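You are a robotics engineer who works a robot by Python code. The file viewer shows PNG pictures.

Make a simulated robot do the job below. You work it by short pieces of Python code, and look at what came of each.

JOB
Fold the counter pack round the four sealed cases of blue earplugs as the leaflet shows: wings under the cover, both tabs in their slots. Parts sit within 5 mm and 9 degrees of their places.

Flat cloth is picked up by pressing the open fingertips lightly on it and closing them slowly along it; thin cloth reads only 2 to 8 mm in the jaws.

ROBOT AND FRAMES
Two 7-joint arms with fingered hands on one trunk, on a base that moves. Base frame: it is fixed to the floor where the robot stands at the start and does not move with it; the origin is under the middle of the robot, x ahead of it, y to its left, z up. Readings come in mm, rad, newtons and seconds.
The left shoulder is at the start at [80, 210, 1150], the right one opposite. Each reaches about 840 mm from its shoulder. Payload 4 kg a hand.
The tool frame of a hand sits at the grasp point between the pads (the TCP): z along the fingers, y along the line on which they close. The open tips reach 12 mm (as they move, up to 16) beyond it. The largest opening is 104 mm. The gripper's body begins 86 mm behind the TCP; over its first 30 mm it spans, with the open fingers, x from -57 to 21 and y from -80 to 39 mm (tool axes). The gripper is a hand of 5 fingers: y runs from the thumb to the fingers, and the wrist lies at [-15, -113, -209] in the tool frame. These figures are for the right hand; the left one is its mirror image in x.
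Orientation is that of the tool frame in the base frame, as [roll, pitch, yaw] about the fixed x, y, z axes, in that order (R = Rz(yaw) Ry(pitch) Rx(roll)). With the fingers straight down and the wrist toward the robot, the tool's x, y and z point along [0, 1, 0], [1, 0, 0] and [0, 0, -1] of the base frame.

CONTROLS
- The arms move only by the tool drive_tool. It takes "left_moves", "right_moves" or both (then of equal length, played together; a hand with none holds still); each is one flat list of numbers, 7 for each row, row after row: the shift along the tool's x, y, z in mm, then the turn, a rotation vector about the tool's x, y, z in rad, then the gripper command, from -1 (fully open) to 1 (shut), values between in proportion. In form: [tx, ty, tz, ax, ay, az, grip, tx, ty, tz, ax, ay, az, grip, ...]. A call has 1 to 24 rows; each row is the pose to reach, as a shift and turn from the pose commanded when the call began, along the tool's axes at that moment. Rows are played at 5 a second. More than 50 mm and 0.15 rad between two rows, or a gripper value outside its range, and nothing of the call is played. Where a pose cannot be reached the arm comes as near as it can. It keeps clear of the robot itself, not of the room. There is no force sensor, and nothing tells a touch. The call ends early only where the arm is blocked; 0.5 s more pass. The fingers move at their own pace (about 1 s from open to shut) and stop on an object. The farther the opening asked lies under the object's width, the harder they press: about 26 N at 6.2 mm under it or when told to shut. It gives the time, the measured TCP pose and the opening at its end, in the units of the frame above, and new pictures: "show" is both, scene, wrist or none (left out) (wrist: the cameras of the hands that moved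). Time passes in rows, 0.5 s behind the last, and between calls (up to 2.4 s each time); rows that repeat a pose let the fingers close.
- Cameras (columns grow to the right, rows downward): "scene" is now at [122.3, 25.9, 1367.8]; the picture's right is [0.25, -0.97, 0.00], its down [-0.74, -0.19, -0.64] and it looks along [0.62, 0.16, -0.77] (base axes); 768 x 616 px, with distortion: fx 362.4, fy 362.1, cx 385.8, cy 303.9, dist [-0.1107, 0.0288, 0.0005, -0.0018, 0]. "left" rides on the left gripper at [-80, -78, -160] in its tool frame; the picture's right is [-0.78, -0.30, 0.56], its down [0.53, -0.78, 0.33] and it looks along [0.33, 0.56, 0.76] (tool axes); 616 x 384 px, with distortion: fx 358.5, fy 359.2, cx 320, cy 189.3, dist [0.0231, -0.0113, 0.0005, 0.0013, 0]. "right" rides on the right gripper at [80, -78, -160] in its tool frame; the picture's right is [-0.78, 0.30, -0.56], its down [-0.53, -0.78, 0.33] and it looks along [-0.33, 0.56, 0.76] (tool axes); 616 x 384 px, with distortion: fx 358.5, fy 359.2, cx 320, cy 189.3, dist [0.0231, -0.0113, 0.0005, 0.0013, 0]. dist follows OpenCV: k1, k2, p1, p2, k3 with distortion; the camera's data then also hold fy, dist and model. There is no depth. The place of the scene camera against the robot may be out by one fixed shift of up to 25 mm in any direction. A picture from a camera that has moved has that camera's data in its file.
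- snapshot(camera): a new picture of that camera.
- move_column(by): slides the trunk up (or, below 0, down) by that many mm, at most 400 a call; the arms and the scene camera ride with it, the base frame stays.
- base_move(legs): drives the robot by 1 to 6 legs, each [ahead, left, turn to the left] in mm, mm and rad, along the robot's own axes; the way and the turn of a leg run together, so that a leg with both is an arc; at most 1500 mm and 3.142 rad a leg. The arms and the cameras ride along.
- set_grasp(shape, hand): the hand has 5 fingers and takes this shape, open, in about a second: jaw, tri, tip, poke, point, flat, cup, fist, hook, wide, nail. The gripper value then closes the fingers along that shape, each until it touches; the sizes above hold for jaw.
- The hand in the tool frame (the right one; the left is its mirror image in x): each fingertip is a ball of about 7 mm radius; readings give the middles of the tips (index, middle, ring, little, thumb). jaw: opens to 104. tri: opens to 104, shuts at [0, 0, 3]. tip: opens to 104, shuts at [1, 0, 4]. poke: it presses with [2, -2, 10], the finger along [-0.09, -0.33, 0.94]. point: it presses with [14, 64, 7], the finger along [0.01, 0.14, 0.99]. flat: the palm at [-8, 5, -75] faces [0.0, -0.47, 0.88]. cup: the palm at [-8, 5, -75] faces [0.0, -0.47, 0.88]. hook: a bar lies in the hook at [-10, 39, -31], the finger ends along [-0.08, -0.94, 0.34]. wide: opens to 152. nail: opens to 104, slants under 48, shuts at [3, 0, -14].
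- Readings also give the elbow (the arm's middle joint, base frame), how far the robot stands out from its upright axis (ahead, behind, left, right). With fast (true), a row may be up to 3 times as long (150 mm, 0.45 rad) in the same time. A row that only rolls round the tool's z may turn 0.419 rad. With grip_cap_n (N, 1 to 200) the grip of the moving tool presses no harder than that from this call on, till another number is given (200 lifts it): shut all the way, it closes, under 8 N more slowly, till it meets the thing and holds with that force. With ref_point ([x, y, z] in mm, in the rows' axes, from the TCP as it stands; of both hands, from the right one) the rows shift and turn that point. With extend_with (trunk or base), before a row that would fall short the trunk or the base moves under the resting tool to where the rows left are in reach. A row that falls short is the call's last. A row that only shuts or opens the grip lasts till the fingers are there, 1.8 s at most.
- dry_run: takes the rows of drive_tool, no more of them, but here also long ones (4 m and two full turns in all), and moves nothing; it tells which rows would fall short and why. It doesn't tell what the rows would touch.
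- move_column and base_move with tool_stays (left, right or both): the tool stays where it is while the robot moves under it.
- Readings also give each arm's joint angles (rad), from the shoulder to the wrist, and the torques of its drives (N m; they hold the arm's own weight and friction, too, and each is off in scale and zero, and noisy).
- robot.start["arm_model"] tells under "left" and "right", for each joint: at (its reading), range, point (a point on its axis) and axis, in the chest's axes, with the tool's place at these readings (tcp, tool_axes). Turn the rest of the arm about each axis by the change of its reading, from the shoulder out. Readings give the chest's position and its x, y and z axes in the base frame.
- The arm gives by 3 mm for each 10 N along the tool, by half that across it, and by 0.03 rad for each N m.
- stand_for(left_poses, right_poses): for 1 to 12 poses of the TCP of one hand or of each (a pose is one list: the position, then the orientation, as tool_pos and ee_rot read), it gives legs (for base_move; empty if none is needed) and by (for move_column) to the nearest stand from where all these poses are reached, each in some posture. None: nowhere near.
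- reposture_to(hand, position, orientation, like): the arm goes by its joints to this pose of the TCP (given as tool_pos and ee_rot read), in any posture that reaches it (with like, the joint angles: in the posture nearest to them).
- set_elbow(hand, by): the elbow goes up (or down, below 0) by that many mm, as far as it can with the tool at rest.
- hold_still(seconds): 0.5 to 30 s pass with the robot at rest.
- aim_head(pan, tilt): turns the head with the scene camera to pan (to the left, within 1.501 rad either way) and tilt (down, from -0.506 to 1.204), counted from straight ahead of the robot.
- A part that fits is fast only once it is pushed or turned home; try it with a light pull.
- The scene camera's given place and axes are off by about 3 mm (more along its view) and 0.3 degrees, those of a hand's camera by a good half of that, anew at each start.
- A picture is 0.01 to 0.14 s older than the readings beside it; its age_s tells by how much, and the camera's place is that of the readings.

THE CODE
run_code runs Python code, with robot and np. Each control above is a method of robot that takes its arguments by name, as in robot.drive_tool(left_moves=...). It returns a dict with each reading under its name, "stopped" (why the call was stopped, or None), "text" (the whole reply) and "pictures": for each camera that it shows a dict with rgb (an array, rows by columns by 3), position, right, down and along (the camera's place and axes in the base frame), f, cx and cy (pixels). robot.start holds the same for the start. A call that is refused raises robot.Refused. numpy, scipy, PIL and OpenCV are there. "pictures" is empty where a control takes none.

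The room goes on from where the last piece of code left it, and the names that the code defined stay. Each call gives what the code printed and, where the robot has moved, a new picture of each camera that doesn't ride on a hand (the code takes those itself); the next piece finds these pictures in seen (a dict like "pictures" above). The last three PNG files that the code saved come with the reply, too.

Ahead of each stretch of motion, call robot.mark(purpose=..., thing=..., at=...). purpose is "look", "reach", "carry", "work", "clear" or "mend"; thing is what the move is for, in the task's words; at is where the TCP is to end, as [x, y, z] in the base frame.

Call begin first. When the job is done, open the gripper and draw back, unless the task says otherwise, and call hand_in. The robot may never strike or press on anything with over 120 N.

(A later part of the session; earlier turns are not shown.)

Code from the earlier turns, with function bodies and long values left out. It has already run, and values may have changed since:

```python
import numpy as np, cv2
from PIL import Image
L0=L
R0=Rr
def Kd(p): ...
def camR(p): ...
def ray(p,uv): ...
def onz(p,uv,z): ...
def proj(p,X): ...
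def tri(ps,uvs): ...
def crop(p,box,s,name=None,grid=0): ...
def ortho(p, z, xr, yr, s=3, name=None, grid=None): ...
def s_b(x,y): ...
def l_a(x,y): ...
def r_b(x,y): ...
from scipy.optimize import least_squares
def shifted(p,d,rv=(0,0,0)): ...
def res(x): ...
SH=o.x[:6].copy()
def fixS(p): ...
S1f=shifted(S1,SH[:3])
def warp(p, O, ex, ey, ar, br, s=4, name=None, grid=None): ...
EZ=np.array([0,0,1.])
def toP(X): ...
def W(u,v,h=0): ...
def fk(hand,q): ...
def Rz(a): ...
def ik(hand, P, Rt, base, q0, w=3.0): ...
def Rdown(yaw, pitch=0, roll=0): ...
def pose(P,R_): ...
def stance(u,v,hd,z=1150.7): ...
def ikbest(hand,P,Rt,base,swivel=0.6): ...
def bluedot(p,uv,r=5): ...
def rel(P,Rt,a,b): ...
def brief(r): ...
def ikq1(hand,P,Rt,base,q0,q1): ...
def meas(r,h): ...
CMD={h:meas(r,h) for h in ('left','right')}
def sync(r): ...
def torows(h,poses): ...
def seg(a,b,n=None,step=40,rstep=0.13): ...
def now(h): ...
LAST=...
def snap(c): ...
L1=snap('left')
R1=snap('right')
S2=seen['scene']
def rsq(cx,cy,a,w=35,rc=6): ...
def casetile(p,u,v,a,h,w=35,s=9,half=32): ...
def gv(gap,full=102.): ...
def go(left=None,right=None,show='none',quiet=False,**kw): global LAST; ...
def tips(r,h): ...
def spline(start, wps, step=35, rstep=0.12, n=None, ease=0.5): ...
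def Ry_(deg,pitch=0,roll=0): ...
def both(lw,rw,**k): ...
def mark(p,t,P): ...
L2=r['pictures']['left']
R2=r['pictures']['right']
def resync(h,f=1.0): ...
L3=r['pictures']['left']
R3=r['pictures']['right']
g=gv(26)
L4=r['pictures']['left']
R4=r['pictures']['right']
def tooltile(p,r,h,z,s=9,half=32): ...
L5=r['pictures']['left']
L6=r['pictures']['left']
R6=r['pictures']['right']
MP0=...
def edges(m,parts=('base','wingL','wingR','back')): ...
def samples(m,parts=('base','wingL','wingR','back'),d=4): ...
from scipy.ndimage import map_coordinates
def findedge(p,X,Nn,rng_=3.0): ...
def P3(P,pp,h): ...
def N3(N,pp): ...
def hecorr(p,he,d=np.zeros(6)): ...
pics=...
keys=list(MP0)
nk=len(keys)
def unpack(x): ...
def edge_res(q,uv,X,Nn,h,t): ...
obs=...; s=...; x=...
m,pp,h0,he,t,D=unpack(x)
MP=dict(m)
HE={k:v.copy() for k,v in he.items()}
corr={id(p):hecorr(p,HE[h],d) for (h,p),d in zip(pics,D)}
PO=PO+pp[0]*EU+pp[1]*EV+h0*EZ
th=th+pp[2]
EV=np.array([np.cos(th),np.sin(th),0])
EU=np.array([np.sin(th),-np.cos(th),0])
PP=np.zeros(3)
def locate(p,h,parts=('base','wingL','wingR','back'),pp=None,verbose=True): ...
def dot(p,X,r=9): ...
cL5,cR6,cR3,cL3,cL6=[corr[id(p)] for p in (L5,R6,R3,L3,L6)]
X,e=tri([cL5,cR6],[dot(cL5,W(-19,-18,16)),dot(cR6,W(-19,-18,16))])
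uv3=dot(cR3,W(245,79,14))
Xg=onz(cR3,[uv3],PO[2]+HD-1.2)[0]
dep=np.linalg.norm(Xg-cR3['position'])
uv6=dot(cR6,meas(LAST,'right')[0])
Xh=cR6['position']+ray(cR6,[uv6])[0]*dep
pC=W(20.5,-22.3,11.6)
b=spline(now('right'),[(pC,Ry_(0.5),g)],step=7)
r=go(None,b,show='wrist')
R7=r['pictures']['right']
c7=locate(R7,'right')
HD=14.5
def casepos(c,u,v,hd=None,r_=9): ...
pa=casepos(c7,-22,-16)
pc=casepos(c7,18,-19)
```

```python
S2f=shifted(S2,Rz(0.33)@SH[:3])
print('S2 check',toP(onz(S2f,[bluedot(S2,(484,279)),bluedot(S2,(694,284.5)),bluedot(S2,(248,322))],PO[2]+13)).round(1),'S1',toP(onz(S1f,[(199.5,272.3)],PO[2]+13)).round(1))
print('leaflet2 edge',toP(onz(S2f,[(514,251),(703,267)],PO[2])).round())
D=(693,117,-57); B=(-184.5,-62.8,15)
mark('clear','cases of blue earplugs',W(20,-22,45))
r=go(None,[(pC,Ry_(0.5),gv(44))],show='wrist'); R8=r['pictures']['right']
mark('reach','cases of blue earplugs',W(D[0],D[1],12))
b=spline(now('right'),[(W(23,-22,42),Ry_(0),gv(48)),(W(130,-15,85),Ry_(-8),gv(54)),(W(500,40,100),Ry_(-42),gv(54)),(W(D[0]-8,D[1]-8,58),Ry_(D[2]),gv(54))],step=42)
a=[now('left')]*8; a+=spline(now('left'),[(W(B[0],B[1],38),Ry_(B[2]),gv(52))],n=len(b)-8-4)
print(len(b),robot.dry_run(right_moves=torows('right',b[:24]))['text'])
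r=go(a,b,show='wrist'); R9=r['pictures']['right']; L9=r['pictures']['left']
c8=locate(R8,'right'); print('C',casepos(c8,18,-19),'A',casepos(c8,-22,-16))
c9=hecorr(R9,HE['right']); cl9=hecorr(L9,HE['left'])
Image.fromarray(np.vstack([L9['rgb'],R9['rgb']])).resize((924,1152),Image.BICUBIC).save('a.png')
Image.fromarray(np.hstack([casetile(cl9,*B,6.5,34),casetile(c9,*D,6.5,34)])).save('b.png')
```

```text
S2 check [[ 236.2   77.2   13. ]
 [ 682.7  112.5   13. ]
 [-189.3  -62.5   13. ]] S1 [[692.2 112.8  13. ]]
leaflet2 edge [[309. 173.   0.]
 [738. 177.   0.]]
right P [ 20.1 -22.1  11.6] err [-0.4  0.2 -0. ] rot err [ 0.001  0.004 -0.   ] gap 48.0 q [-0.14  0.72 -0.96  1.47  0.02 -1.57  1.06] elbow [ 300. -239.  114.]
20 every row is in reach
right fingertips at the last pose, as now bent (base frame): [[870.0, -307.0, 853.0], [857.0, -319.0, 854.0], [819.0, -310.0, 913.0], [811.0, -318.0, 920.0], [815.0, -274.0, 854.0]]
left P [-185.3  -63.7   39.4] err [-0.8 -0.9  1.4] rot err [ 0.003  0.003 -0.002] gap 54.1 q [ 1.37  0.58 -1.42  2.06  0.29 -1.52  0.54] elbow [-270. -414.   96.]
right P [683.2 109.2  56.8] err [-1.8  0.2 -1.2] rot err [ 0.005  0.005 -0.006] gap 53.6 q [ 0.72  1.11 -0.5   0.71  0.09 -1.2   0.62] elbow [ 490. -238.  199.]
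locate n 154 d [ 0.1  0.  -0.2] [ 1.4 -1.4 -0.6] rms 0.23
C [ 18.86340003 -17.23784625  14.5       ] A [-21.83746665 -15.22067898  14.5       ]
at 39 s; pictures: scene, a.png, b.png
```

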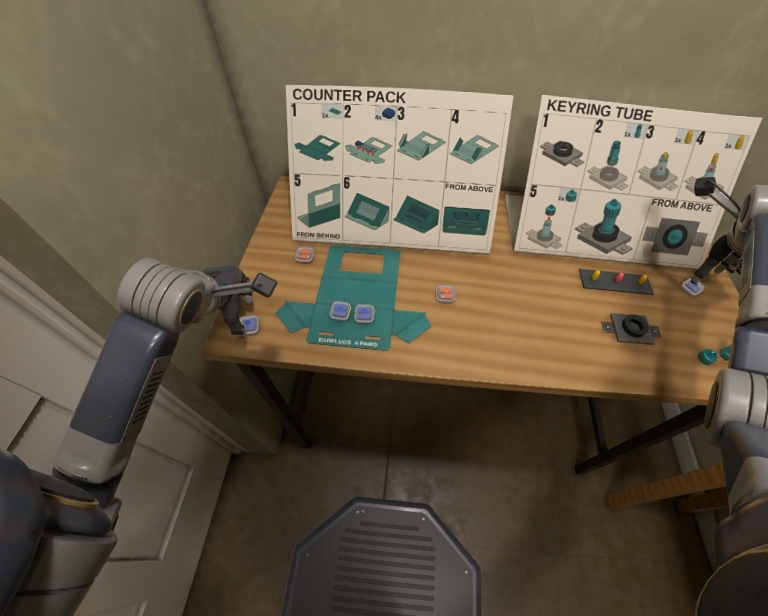

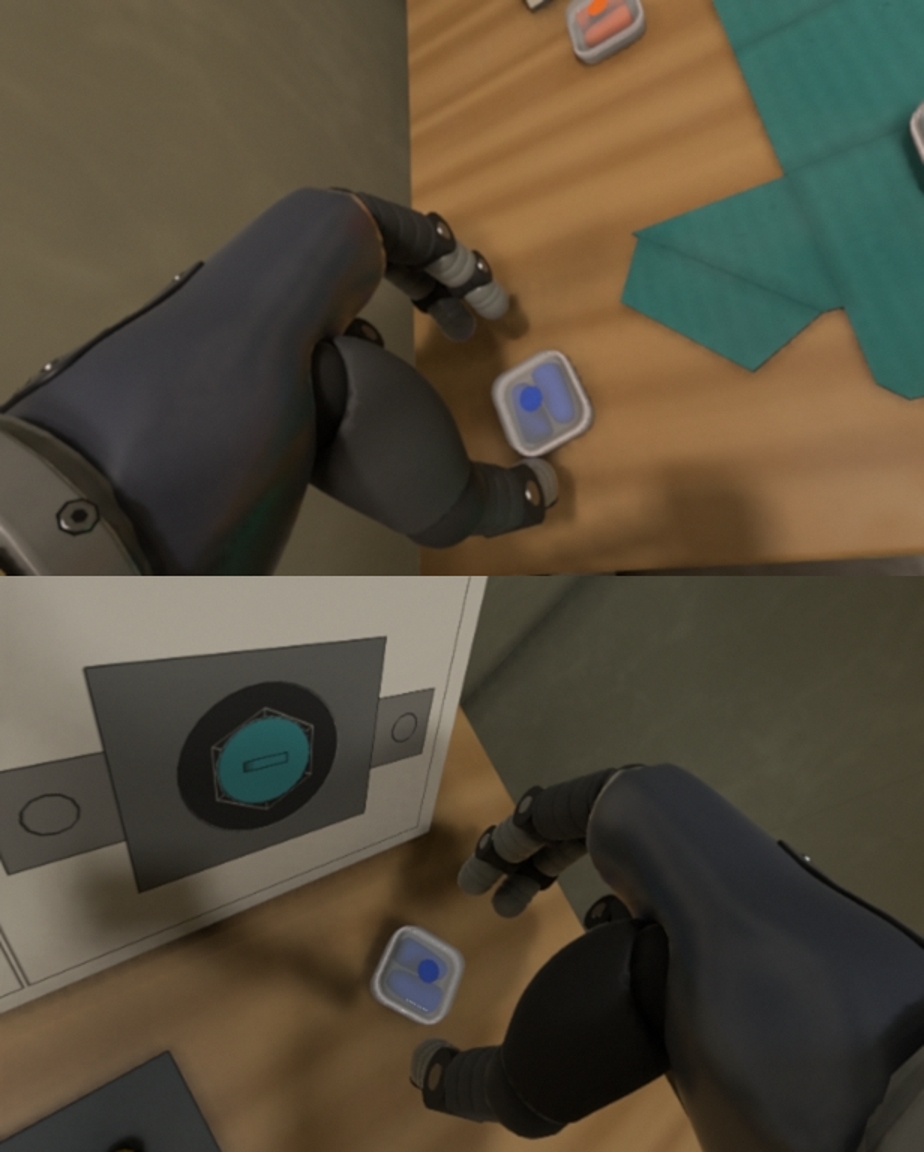

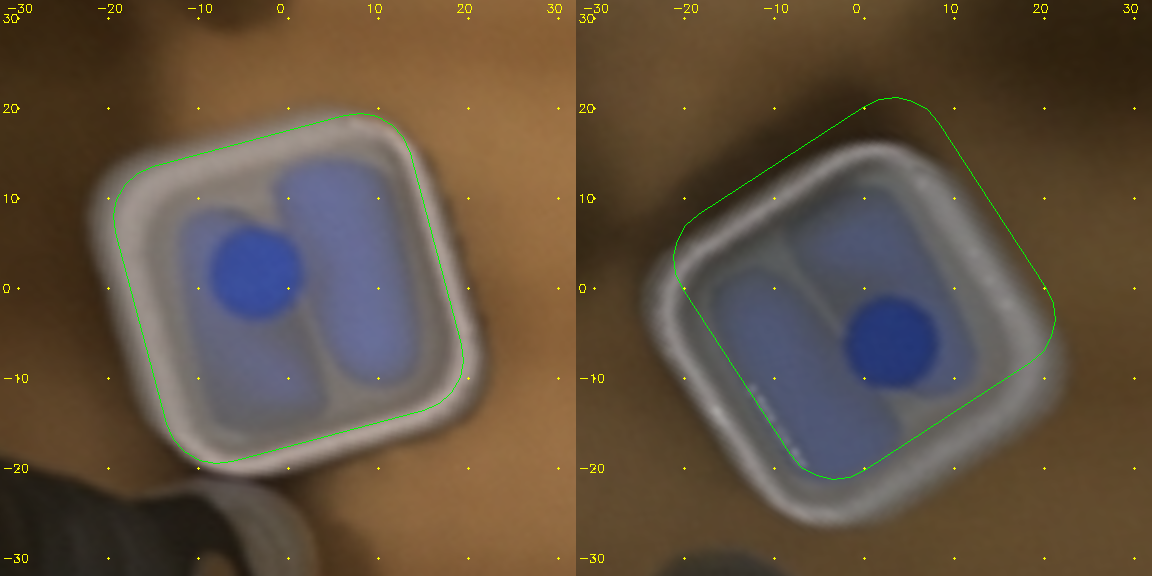

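```python
def drawtips(p,r,h,box=(230,130,420,384),s=5,idx=(0,1,4),rad=7):
    P,Rm=meas(r,h); T=P+np.array(r[h+'_fingertips'])@Rm.T
    o=np.array(crop(p,box,s)); 
    for q,col in ((p,(255,0,0)),(hecorr(p,HE[h]),(0,255,0))):
        for i in idx:
            uv=proj(q,T[i])[0]; dep=(T[i]-q['position'])@np.array(q['along'])
            cv2.circle(o,(int((uv[0]+0.5-box[0])*s),int((uv[1]+0.5-box[1])*s)),int(rad*358.5/dep*s),col,1)
    return o
def bright(o,gm=0.6): return (255*(o/255.)**gm).astype(np.uint8)
Image.fromarray(np.hstack([bright(drawtips(L9,r,'left',(260,150,400,360))),bright(drawtips(R9,r,'right',(250,160,390,370)))])).save('a.png')
for h,ps in (('left',[(L9,r)]),('right',[(R9,r)])):
    for p,rr_ in ps:
        P,Rm=meas(rr_,h); print(h,(Rm.T@(p['position']-P)).round(1),(Rm.T@camR(p)).round(3).T.tolist())
```

```text
left [ -81.   -77.5 -159.8] [[-0.775, -0.296, 0.559], [0.535, -0.777, 0.331], [0.336, 0.555, 0.76]]
right [  80.3  -77.6 -159.2] [[-0.777, 0.294, -0.557], [-0.533, -0.777, 0.334], [-0.334, 0.557, 0.76]]
at 39 s; pictures: a.png
```

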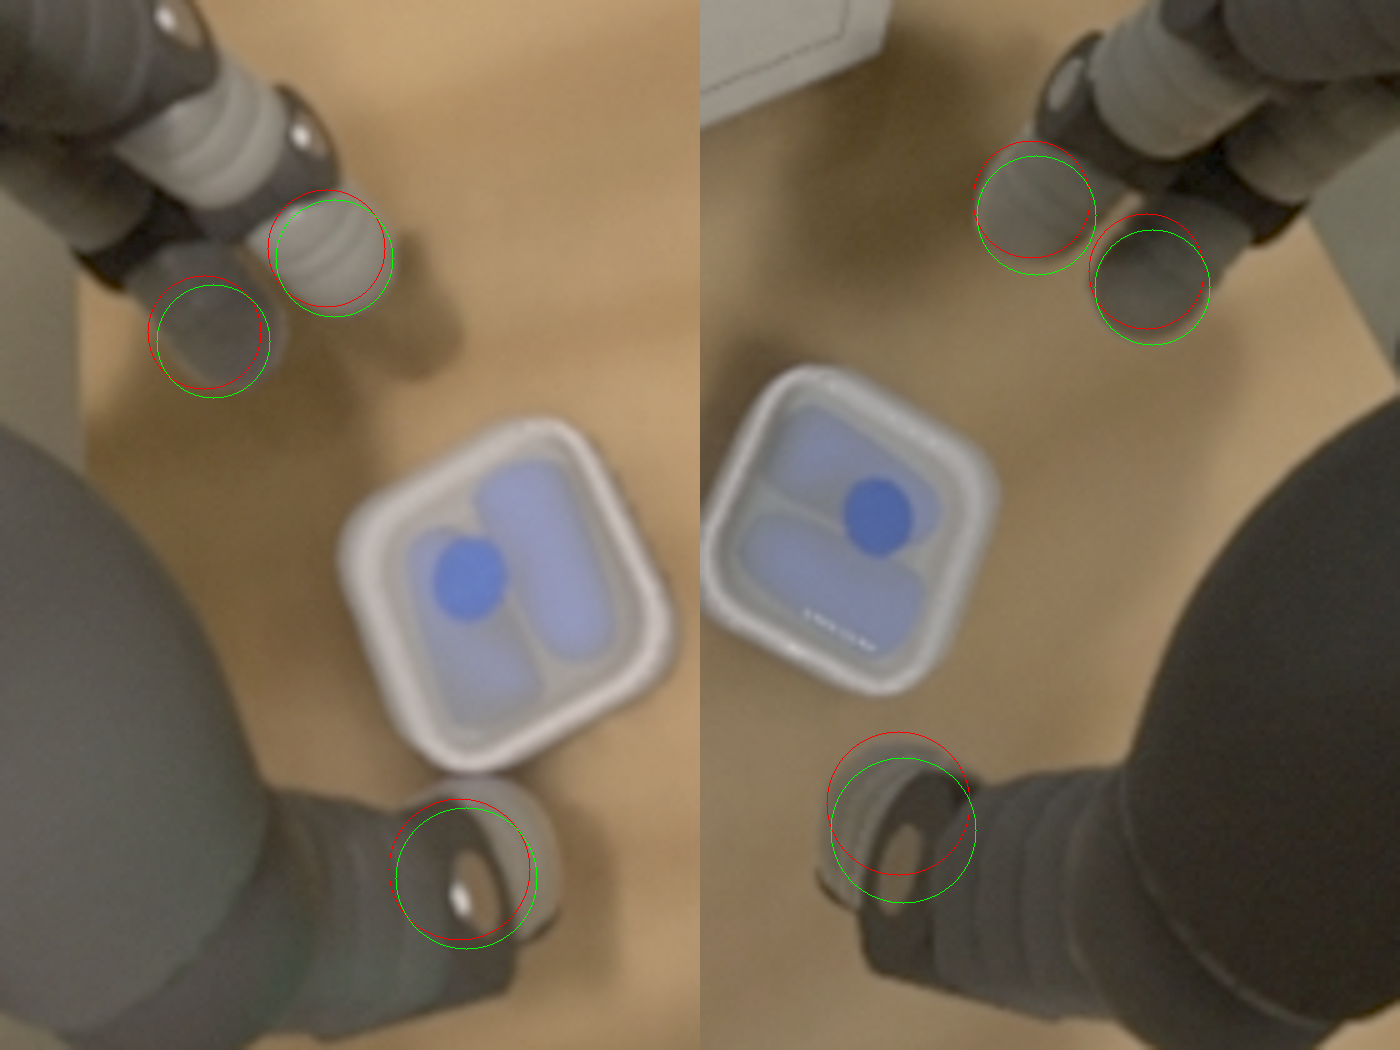

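```python
def yh(deg): return np.array([-np.sin(np.radians(deg)),np.cos(np.radians(deg))])
B=(-184.5,-63.1,14.5); D=(692,112,-56.5)
pb=np.array(B[:2])-2.3*yh(B[2])+np.array([0.3,0.5]); pd=np.array(D[:2])-2.3*yh(D[2])+np.array([1.0,0])
mark('reach','cases of blue earplugs',W(*pb,10))
a=spline(now('left'),[(W(*pb,9.3),Ry_(B[2]),gv(48))],n=5); b=spline(now('right'),[(W(*pd,34),Ry_(D[2]),gv(50)),(W(*pd,11),Ry_(D[2]),gv(48))],n=5)
a+=[(a[-1][0],a[-1][1],g)]; b+=[(b[-1][0],b[-1][1],g)]
r=go(a,b,show='wrist',grip_cap_n=10); L10=r['pictures']['left']; R10=r['pictures']['right']
print(r['left_fingertips'],r['right_fingertips'])
Image.fromarray(np.vstack([L10['rgb'],R10['rgb']])).resize((924,1152),Image.BICUBIC).save('a.png')
ok=all(30<r[h+'_finger_gap']<38 for h in ('left','right'))
if ok:
    mark('carry','cases of blue earplugs',W(-56,-22,12))
    b=spline(now('right'),[(W(pd[0]-4,pd[1]-6,48),Ry_(D[2]),g),(W(560,50,100),Ry_(-42),g),(W(240,-15,75),Ry_(0),g)],step=42)
    a=spline(now('left'),[(W(pb[0]+3,pb[1],32),Ry_(B[2]),g),(W(-110,-38,42),Ry_(5),g),(W(-62,-23,24),Ry_(0),g)],n=len(b))
    r=go(a,b,show='wrist'); L11=r['pictures']['left']; R11=r['pictures']['right']
    c=locate(L11,'left'); print('A',casepos(c,-22,-16),'C',casepos(c,18,-18))
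    warp(c,W(0,0,0),EU,EV,(-100,100),(-100,60),6,'b.png',20)
    Image.fromarray(np.hstack([tooltile(L11,r,'left',3),tooltile(R11,r,'right',3)])).save('c.png')
```

```text
left P [-184.   -65.5   10.9] err [-0.4 -0.6  1.6] rot err [ 0.005  0.006 -0.001] gap 32.2 q [ 1.48  0.5  -1.52  2.02  0.24 -1.42  0.49] elbow [-256. -436.   85.]
right P [690.3 111.1  10.3] err [-0.7  0.4 -0.7] rot err [0.001 0.007 0.004] gap 33.5 q [ 0.7   1.08 -0.5   0.59  0.07 -1.06  0.64] elbow [ 483. -240.  192.]
[[-8.5, 24.1, 3.6], [8.8, 23.5, 3.8], [24.7, -7.6, -60.8], [36.0, -6.0, -66.8], [0.0, -22.7, 2.7]] [[8.1, 23.6, 4.4], [-7.5, 24.1, 2.7], [-25.0, -7.1, -60.6], [-35.8, -7.3, -67.0], [0.1, -22.6, 1.8]]
left P [-63.4 -23.7  25.3] err [-1.4 -0.7  1.3] rot err [0.001 0.004 0.   ] gap 31.8 q [ 0.92  0.64 -1.37  1.92  0.28 -1.46  0.65] elbow [-264. -337.  103.]
right P [238.  -14.2  74.4] err [-2.   0.8 -0.6] rot err [-0.002  0.006  0.007] gap 32.1 q [ 0.51  0.56 -0.87  1.92  0.17 -1.67  0.49] elbow [ 396. -306.   89.]
locate n 161 d [-0.1  1.   0.5] [ 0.3 -0.  -1. ] rms 0.27
A [-23.19558002 -15.20055177  14.5       ] C [ 22.02756196 -17.07270664  14.5       ]
at 45 s; pictures: scene, a.png, b.png, c.png
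```

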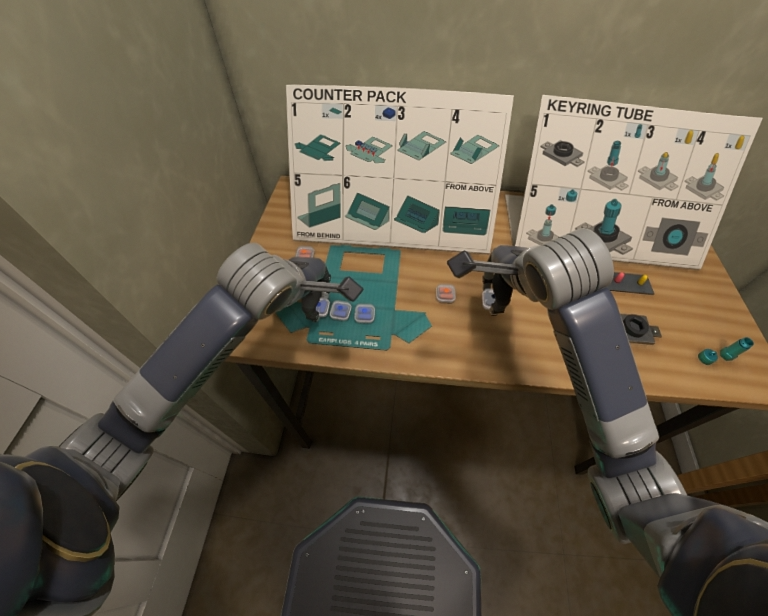

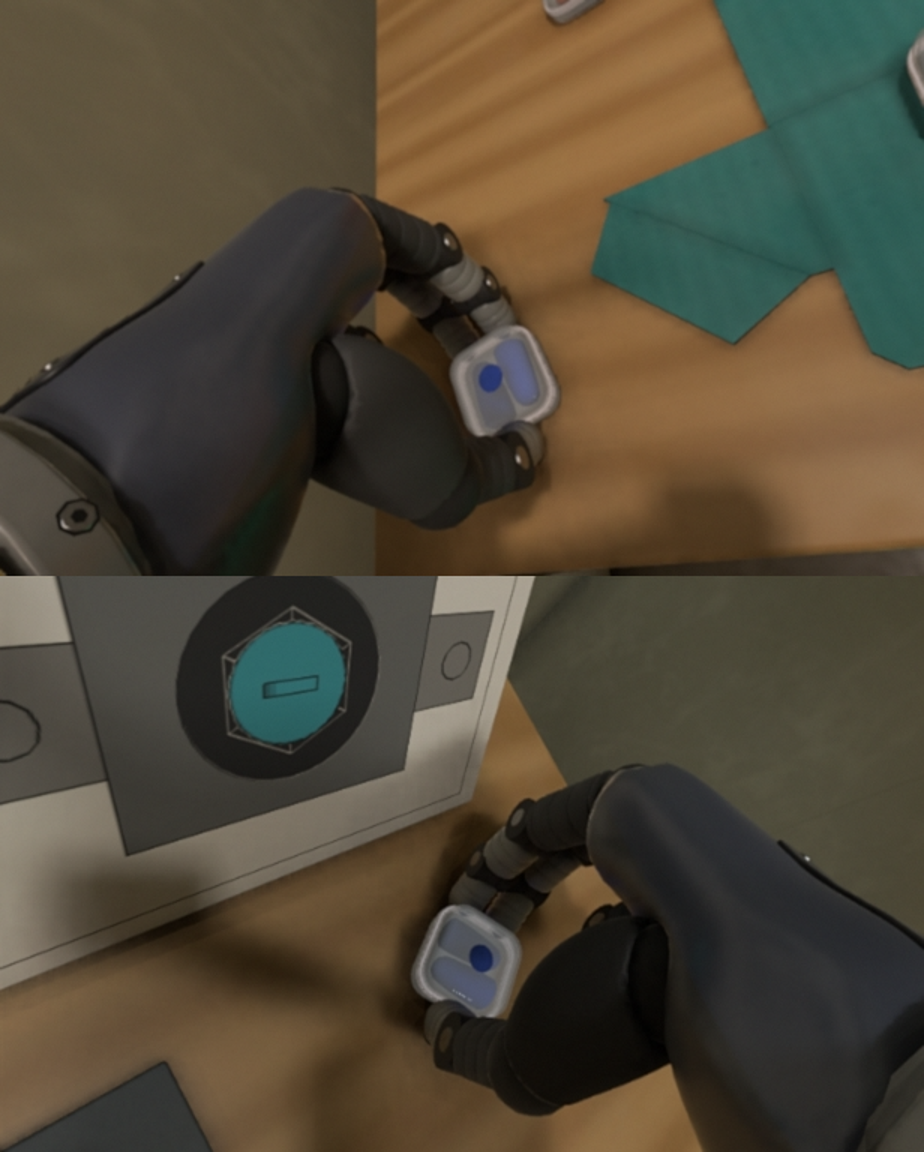

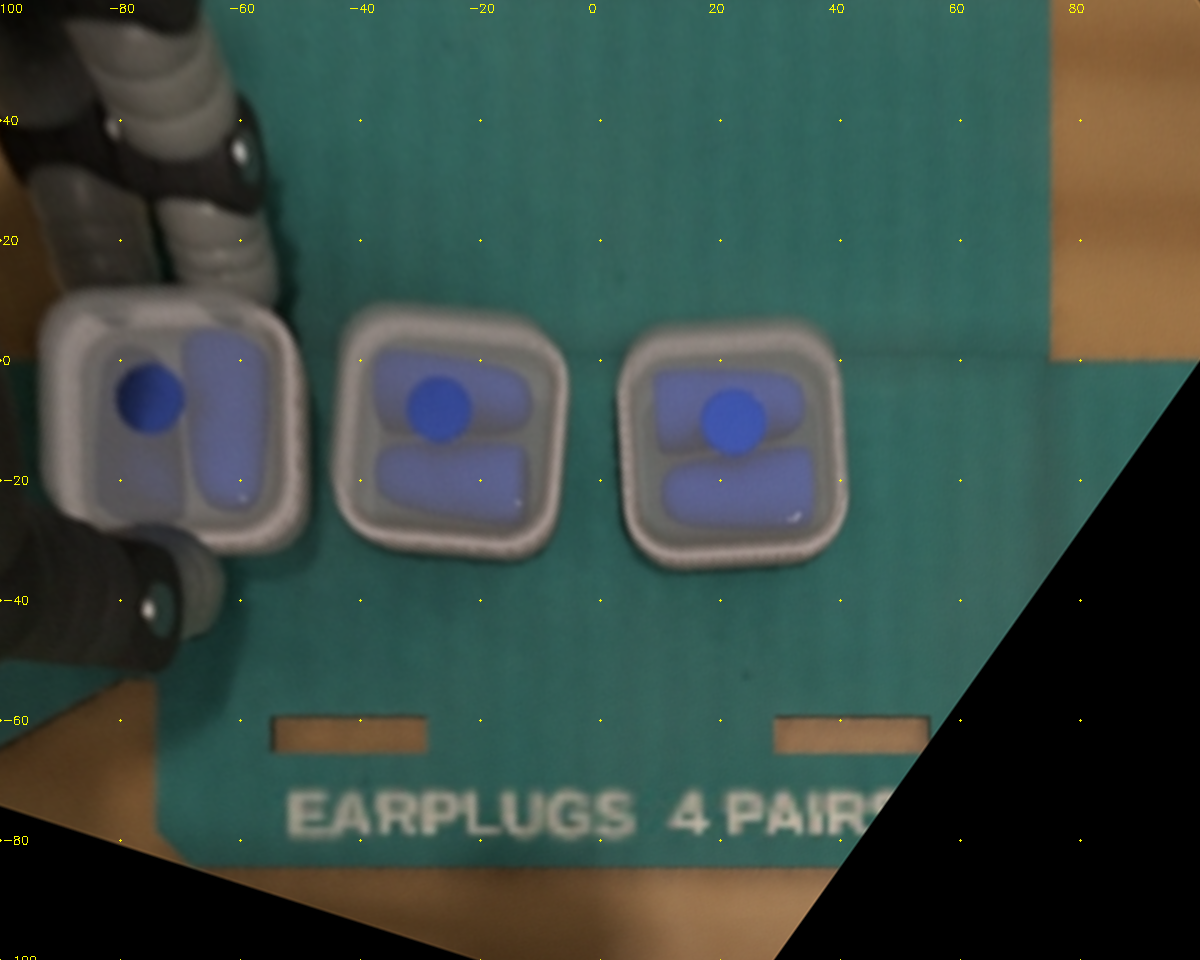

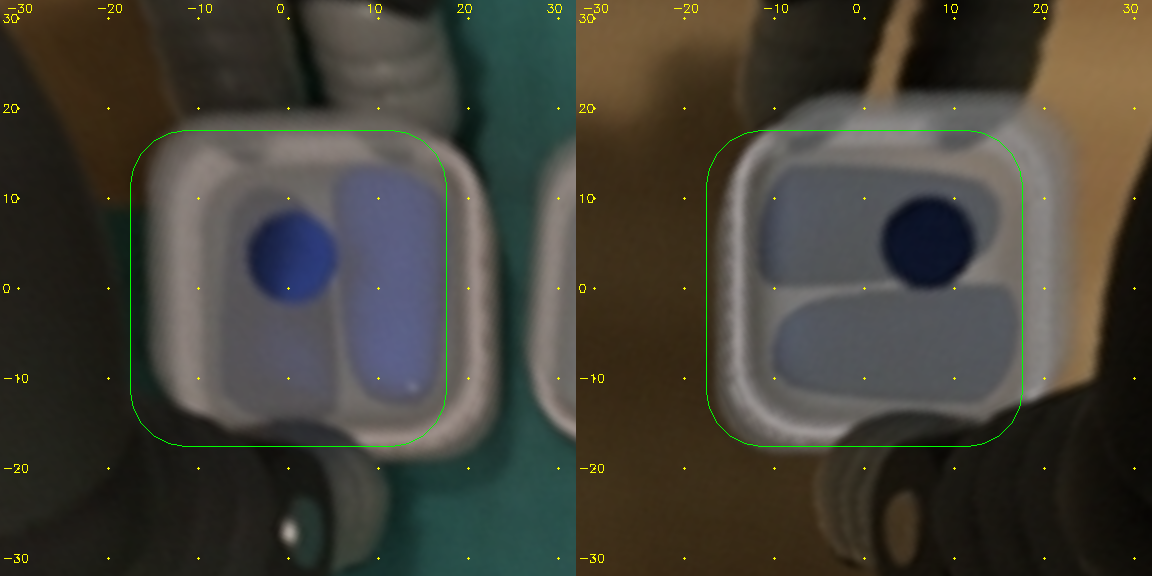

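```python
HD=12.5
mark('carry','cases of blue earplugs',W(-54.5,-23,12))
pB=W(-53.0,-22.8,10.9)
a=spline(now('left'),[(W(-60.5,-22,12.3),Ry_(0),g),(W(-56.5,-22.4,11.5),Ry_(0),g),(pB,Ry_(0),g)],n=7)
r=go(a,None,show='wrist'); L12=r['pictures']['left']; c=locate(L12,'left')
ps=[casepos(c,-54,-18),casepos(c,-19,-16),casepos(c,21,-17)]; print(np.round(ps,1))
Image.fromarray(np.hstack([casetile(c,*p[:2],0,6.3,35,7) for p in ps])).save('a.png')
warp(c,W(0,0,0),EU,EV,(-100,100),(-100,60),6,'b.png',20);
```

```text
left P [-55.3 -24.   12.6] err [-2.3 -1.2  1.7] rot err [-0.003  0.005 -0.001] gap 31.9 q [ 0.92  0.61 -1.39  1.9   0.24 -1.43  0.66] elbow [-256. -339.  101.]
locate n 161 d [-1.   2.6  0.2] [ 1.  -0.6  0.1] rms 0.27
[[-55.2 -18.2  12.5]
 [-19.3 -13.9  12.5]
 [ 21.8 -16.1  12.5]]
at 47 s; pictures: scene, a.png, b.png
```

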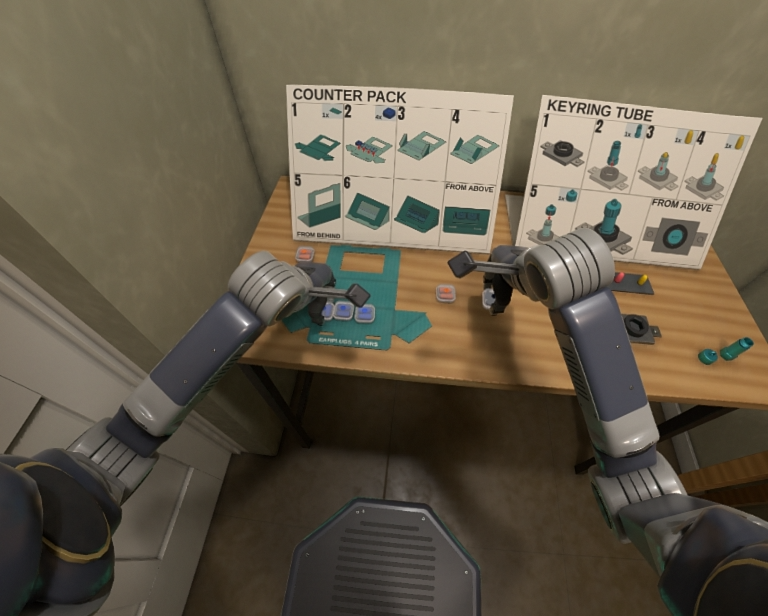

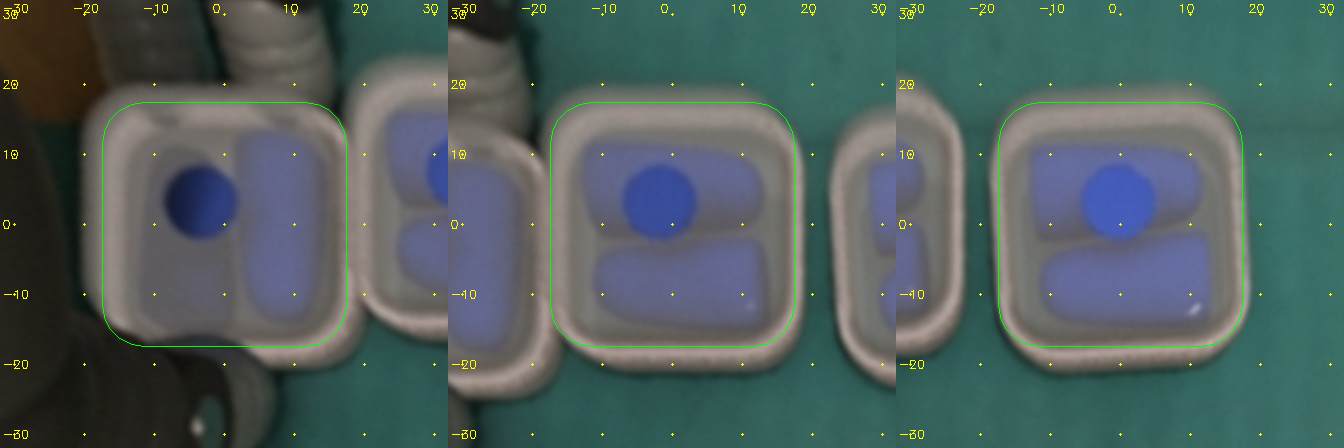

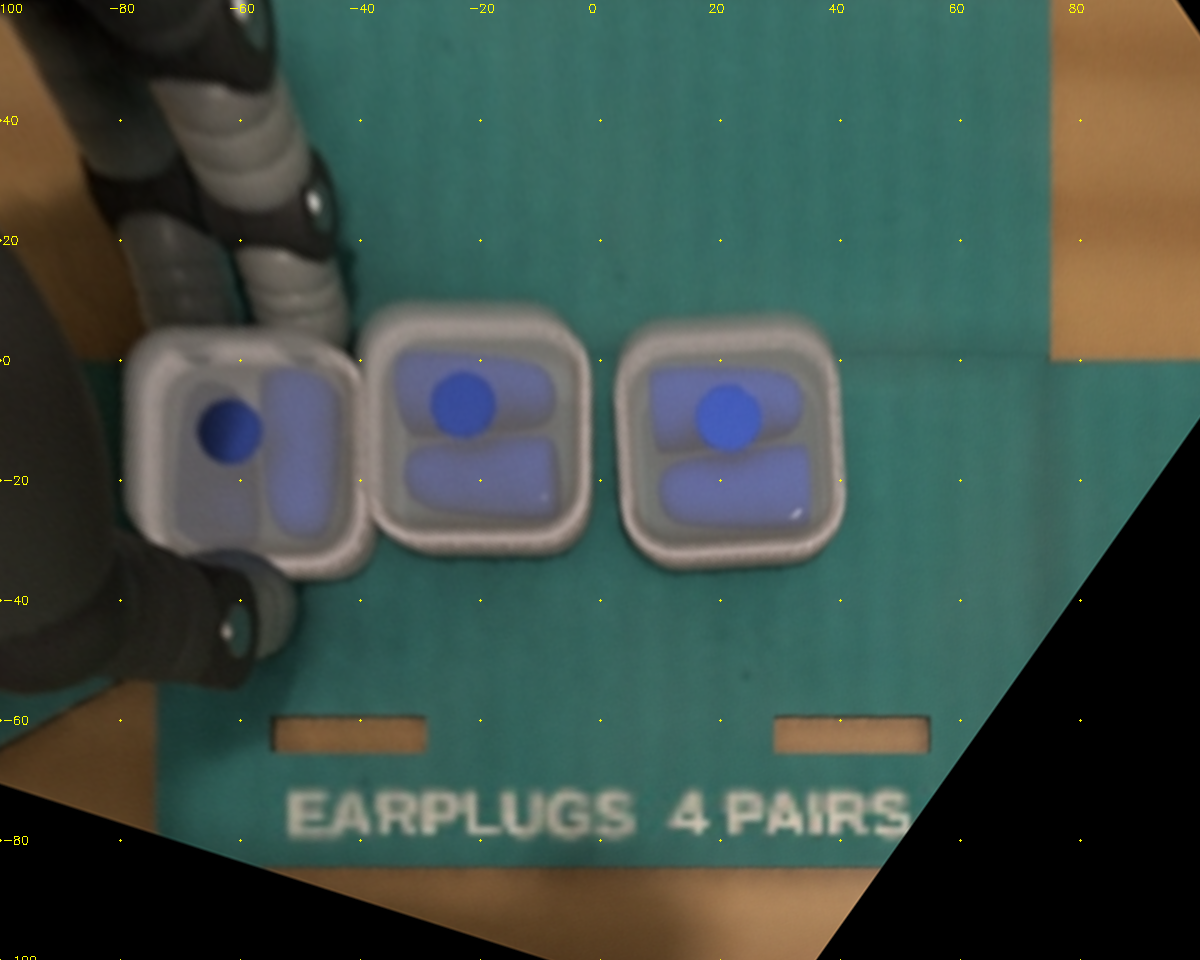

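```python
mark('mend','cases of blue earplugs',W(-18,-23,12))
pA2=W(-16.8,-23.3,11.2)
a=[(pB,Ry_(0),gv(56))]+spline((pB,Ry_(0),gv(56)),[(W(-35,-23,13),Ry_(0),gv(56)),(pA2,Ry_(0),gv(54))],n=4)+[(pA2,Ry_(0),gv(29))]
r=go(a,None,show='wrist',grip_cap_n=8); c=locate(r['pictures']['left'],'left')
ps=[casepos(c,-19,-18),casepos(c,21,-17)]; print(np.round(ps,1))
warp(c,W(0,0,0),EU,EV,(-100,100),(-100,60),6,'b.png',20);
```

```text
left P [-18.1 -24.4  12. ] err [-1.3 -1.1  0.8] rot err [ 0.     0.002 -0.003] gap 37.2 q [ 0.76  0.62 -1.36  1.87  0.19 -1.48  0.76] elbow [-243. -317.   99.]
locate n 158 d [-0.7  0.9  0.7] [-0.6  0.9  1.1] rms 0.28
[[-18.1 -20.7  12.5]
 [ 20.7 -15.9  12.5]]
at 50 s; pictures: scene, b.png
```

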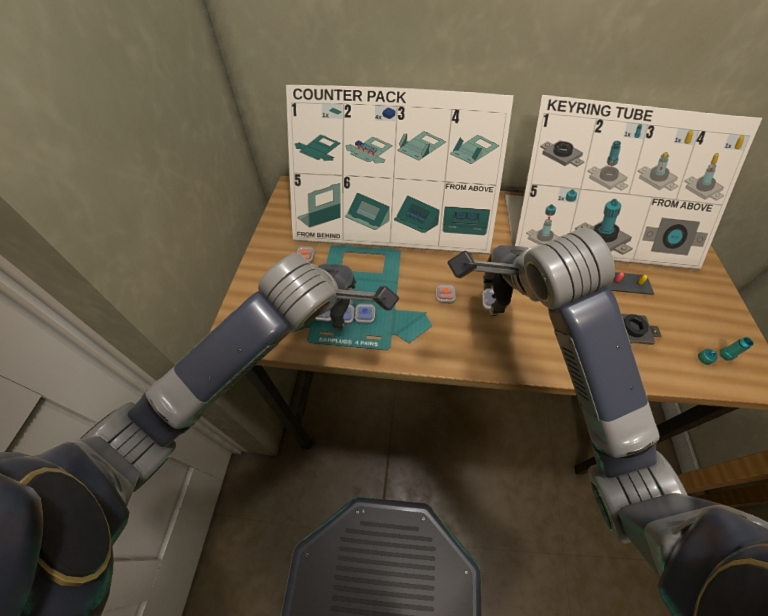

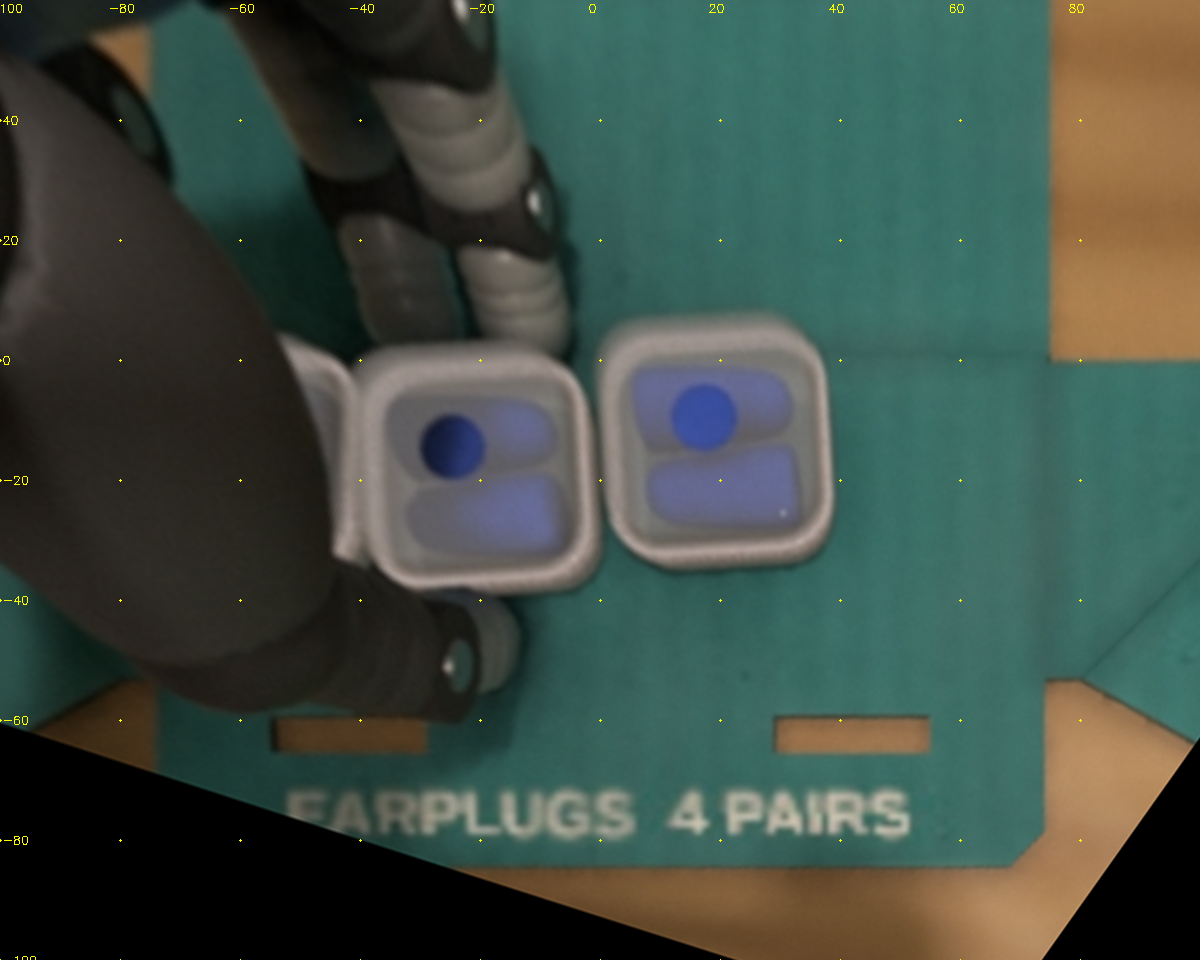

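```python
pA3=W(-16.8,-20.8,11.2)
a=[(pA3,Ry_(0),gv(29))]*2+[(pA3,Ry_(0),gv(48))]
r=go(a,None,show='none',grip_cap_n=10)
mark('clear','cases of blue earplugs',W(-175,-50,100))
a=[(W(-16.8,-20.8,20),Ry_(0),gv(50)),(W(-16.8,-20.8,34),Ry_(0),gv(50))]; a+=spline(a[-1],[(W(-40,-24,62),Ry_(0),gv(50)),(W(-160,-35,100),Ry_(0),gv(48))],step=36,ease=0.3)
r=go(a,None,show='wrist'); L13=r['pictures']['left']
mark('carry','cases of blue earplugs',W(55,-22,12))
b=spline(now('right'),[(W(130,-20,52),Ry_(0),g),(W(60,-22,24),Ry_(0),g)],step=34)
r=go(None,b,show='wrist'); R13=r['pictures']['right']; c=locate(R13,'right')
ps=[casepos(c,-54,-18),casepos(c,-19,-19),casepos(c,21,-17)]; print(np.round(ps,1))
hh=toP(meas(r,'right')[0])[2]-10.3+HD-1.2; print('held',casepos(c,62,-18,hh))
warp(c,W(0,0,0),EU,EV,(-100,100),(-100,60),6,'b.png',20)
c=locate(L13,'left'); ps=[casepos(c,-54,-18,None,5),casepos(c,-19,-19,None,5),casepos(c,21,-17,None,5)]; print(np.round(ps,1))
```

```text
left P [-17.7 -22.3  13.1] err [-0.9 -1.5  1.9] rot err [ 0.     0.003 -0.001] gap 51.2 q [ 0.75  0.62 -1.35  1.86  0.19 -1.47  0.76] elbow [-244. -317.  101.]
left P [-160.7  -35.   101.9] err [-0.7 -0.   1.9] rot err [ 0.     0.003 -0.001] gap 49.3 q [ 1.11  0.78 -1.13  2.01  0.6  -1.6   0.4 ] elbow [-300. -350.  129.]
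right P [ 57.6 -20.9  24.1] err [-2.4  1.1  0.1] rot err [-0.001  0.005 -0.003] gap 31.8 q [-0.03  0.67 -0.95  1.59  0.01 -1.61  0.97] elbow [ 320. -253.  104.]
locate n 144 d [-0.4  0.9  0.9] [ 0.7 -0.3  0. ] rms 0.27
[[-53.3 -19.4  12.5]
 [-15.8 -15.8  12.5]
 [ 23.  -16.4  12.5]]
held [ 60.27089552 -16.64410001  25.08221793]
locate n 135 d [-0.2  0.2  0.5] [-0.6 -0.6  1. ] rms 0.16
Traceback (most recent call last):
  File "code32", line 14, in <module>
    c=locate(L13,'left'); ps=[casepos(c,-54,-18,None,5),casepos(c,-19,-19,None,5),casepos(c,21,-17,None,5)]; print(np.round(ps,1))
                                                                                  ~~~~~~~^^^^^^^^^^^^^^^^^
  File "code26", line 9, in casepos
    return toP(onz(c,[dot(c,W(u,v,hd),r_)],PO[2]+hd))[0]
                      ~~~^^^^^^^^^^^^^^^^
  File "code25", line 19, in dot
    sub=im[y-R_:y+R_+1,x-R_:x+R_+1]; s=(sub[...,2]+2)/(sub[...,0]+sub[...,1]+6); s=cv2.GaussianBlur(s,(0,0),0.7)
                                                                                   ~~~~~~~~~~~~~~~~^^^^^^^^^^^^^
cv2.error: OpenCV(4.12.0) /io/opencv/modules/imgproc/src/smooth.dispatch.cpp:618: error: (-215:Assertion failed) !_src.empty() in function 'GaussianBlur'
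at 57 s; pictures: scene, b.png
```

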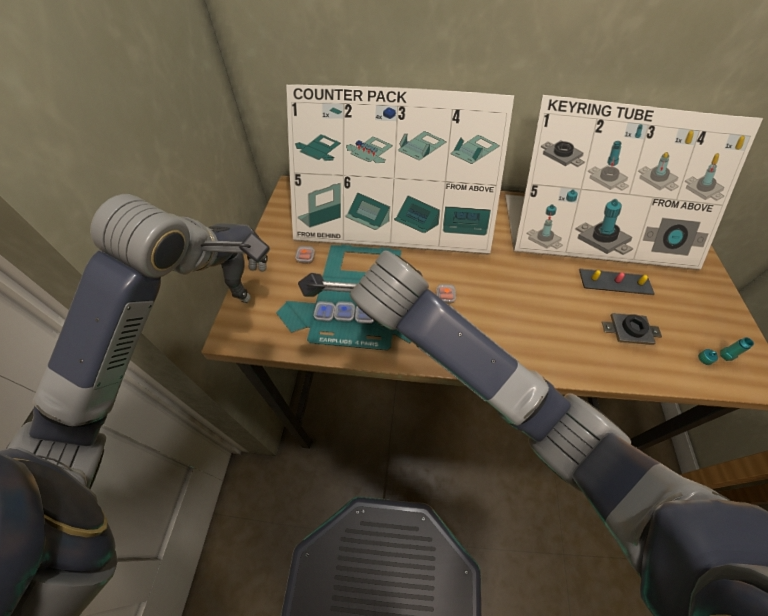

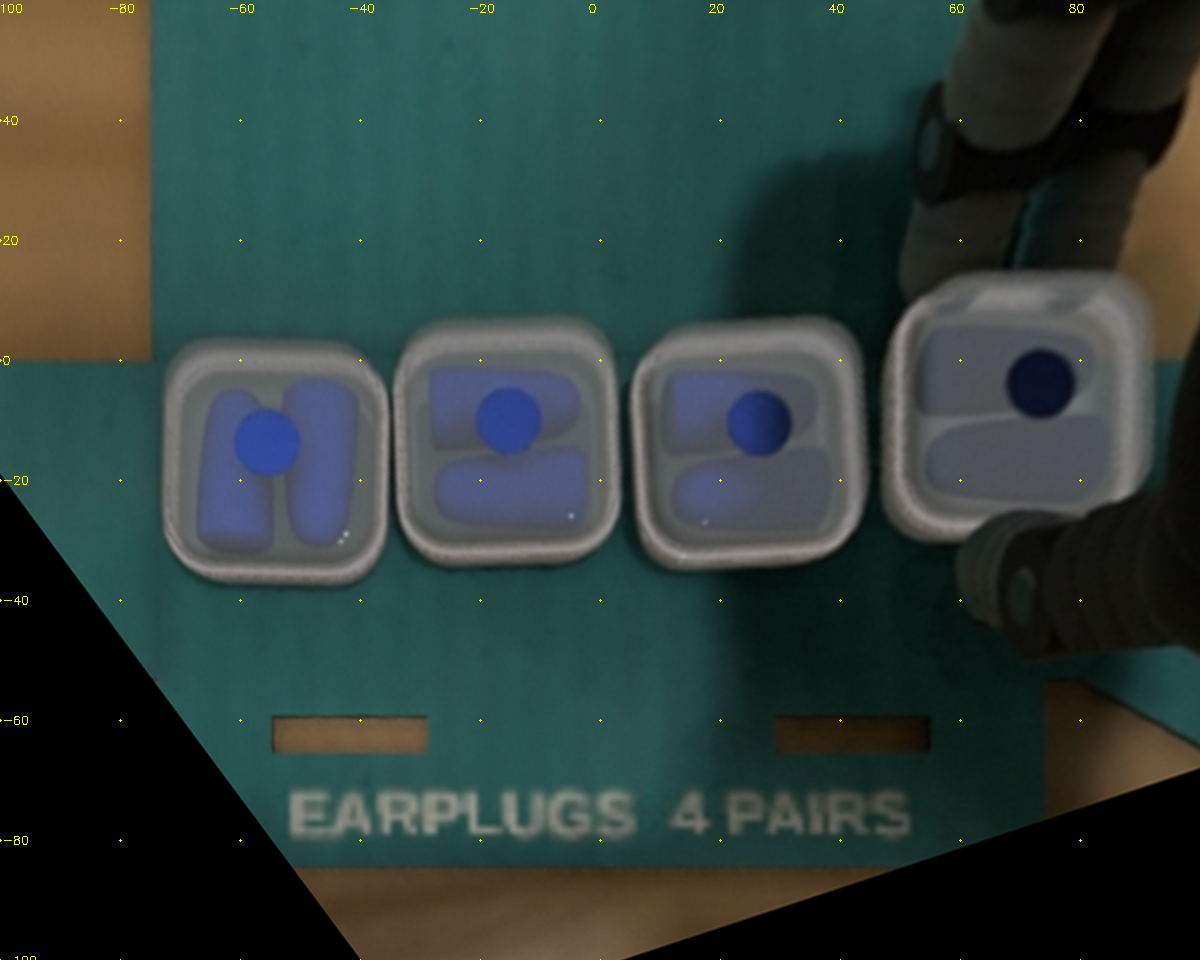

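```python
cL13=c; cR13=locate(R13,'right'); cL12=locate(L12,'left'); cL11=locate(L11,'left')
def tri_case(cs,u,v):
    uvs=[dot(c,W(u,v,14),int(round(5.2*358/np.linalg.norm(c['position']-W(u,v,14))))) for c in cs]; X,e=tri(cs,uvs); return toP(X).round(1),np.round(e,1)
print('B',tri_case([cL13,cR13],-54,-20)); 
try: print('A',tri_case([cL13,cR13],-16,-17))
except Exception as ex: print('A out')
print('C',tri_case([cL12,cR13],22,-17),tri_case([cL11,cR13],22,-17))
warp(cL13,W(0,0,0),EU,EV,(-150,50),(-100,60),6,'b.png',20);
crop(L13,(440,0,616,200),5,'a.png')
```

```text
locate n 144 d [-0.4  0.9  0.9] [ 0.7 -0.3  0. ] rms 0.27
locate n 161 d [-1.   2.6  0.2] [ 1.  -0.6  0.1] rms 0.27
locate n 161 d [-0.1  1.   0.5] [ 0.3 -0.  -1. ] rms 0.27
B (array([-52.3, -21.8,  17.8]), array([0.1, 0.1]))
A (array([-16. , -18.4,  18.1]), array([0.1, 0.1]))
C (array([ 21.9, -18.2,  16.7]), array([0.1, 0.1])) (array([ 22. , -18.2,  16.6]), array([0.1, 0.1]))
at 57 s; pictures: b.png, a.png
```

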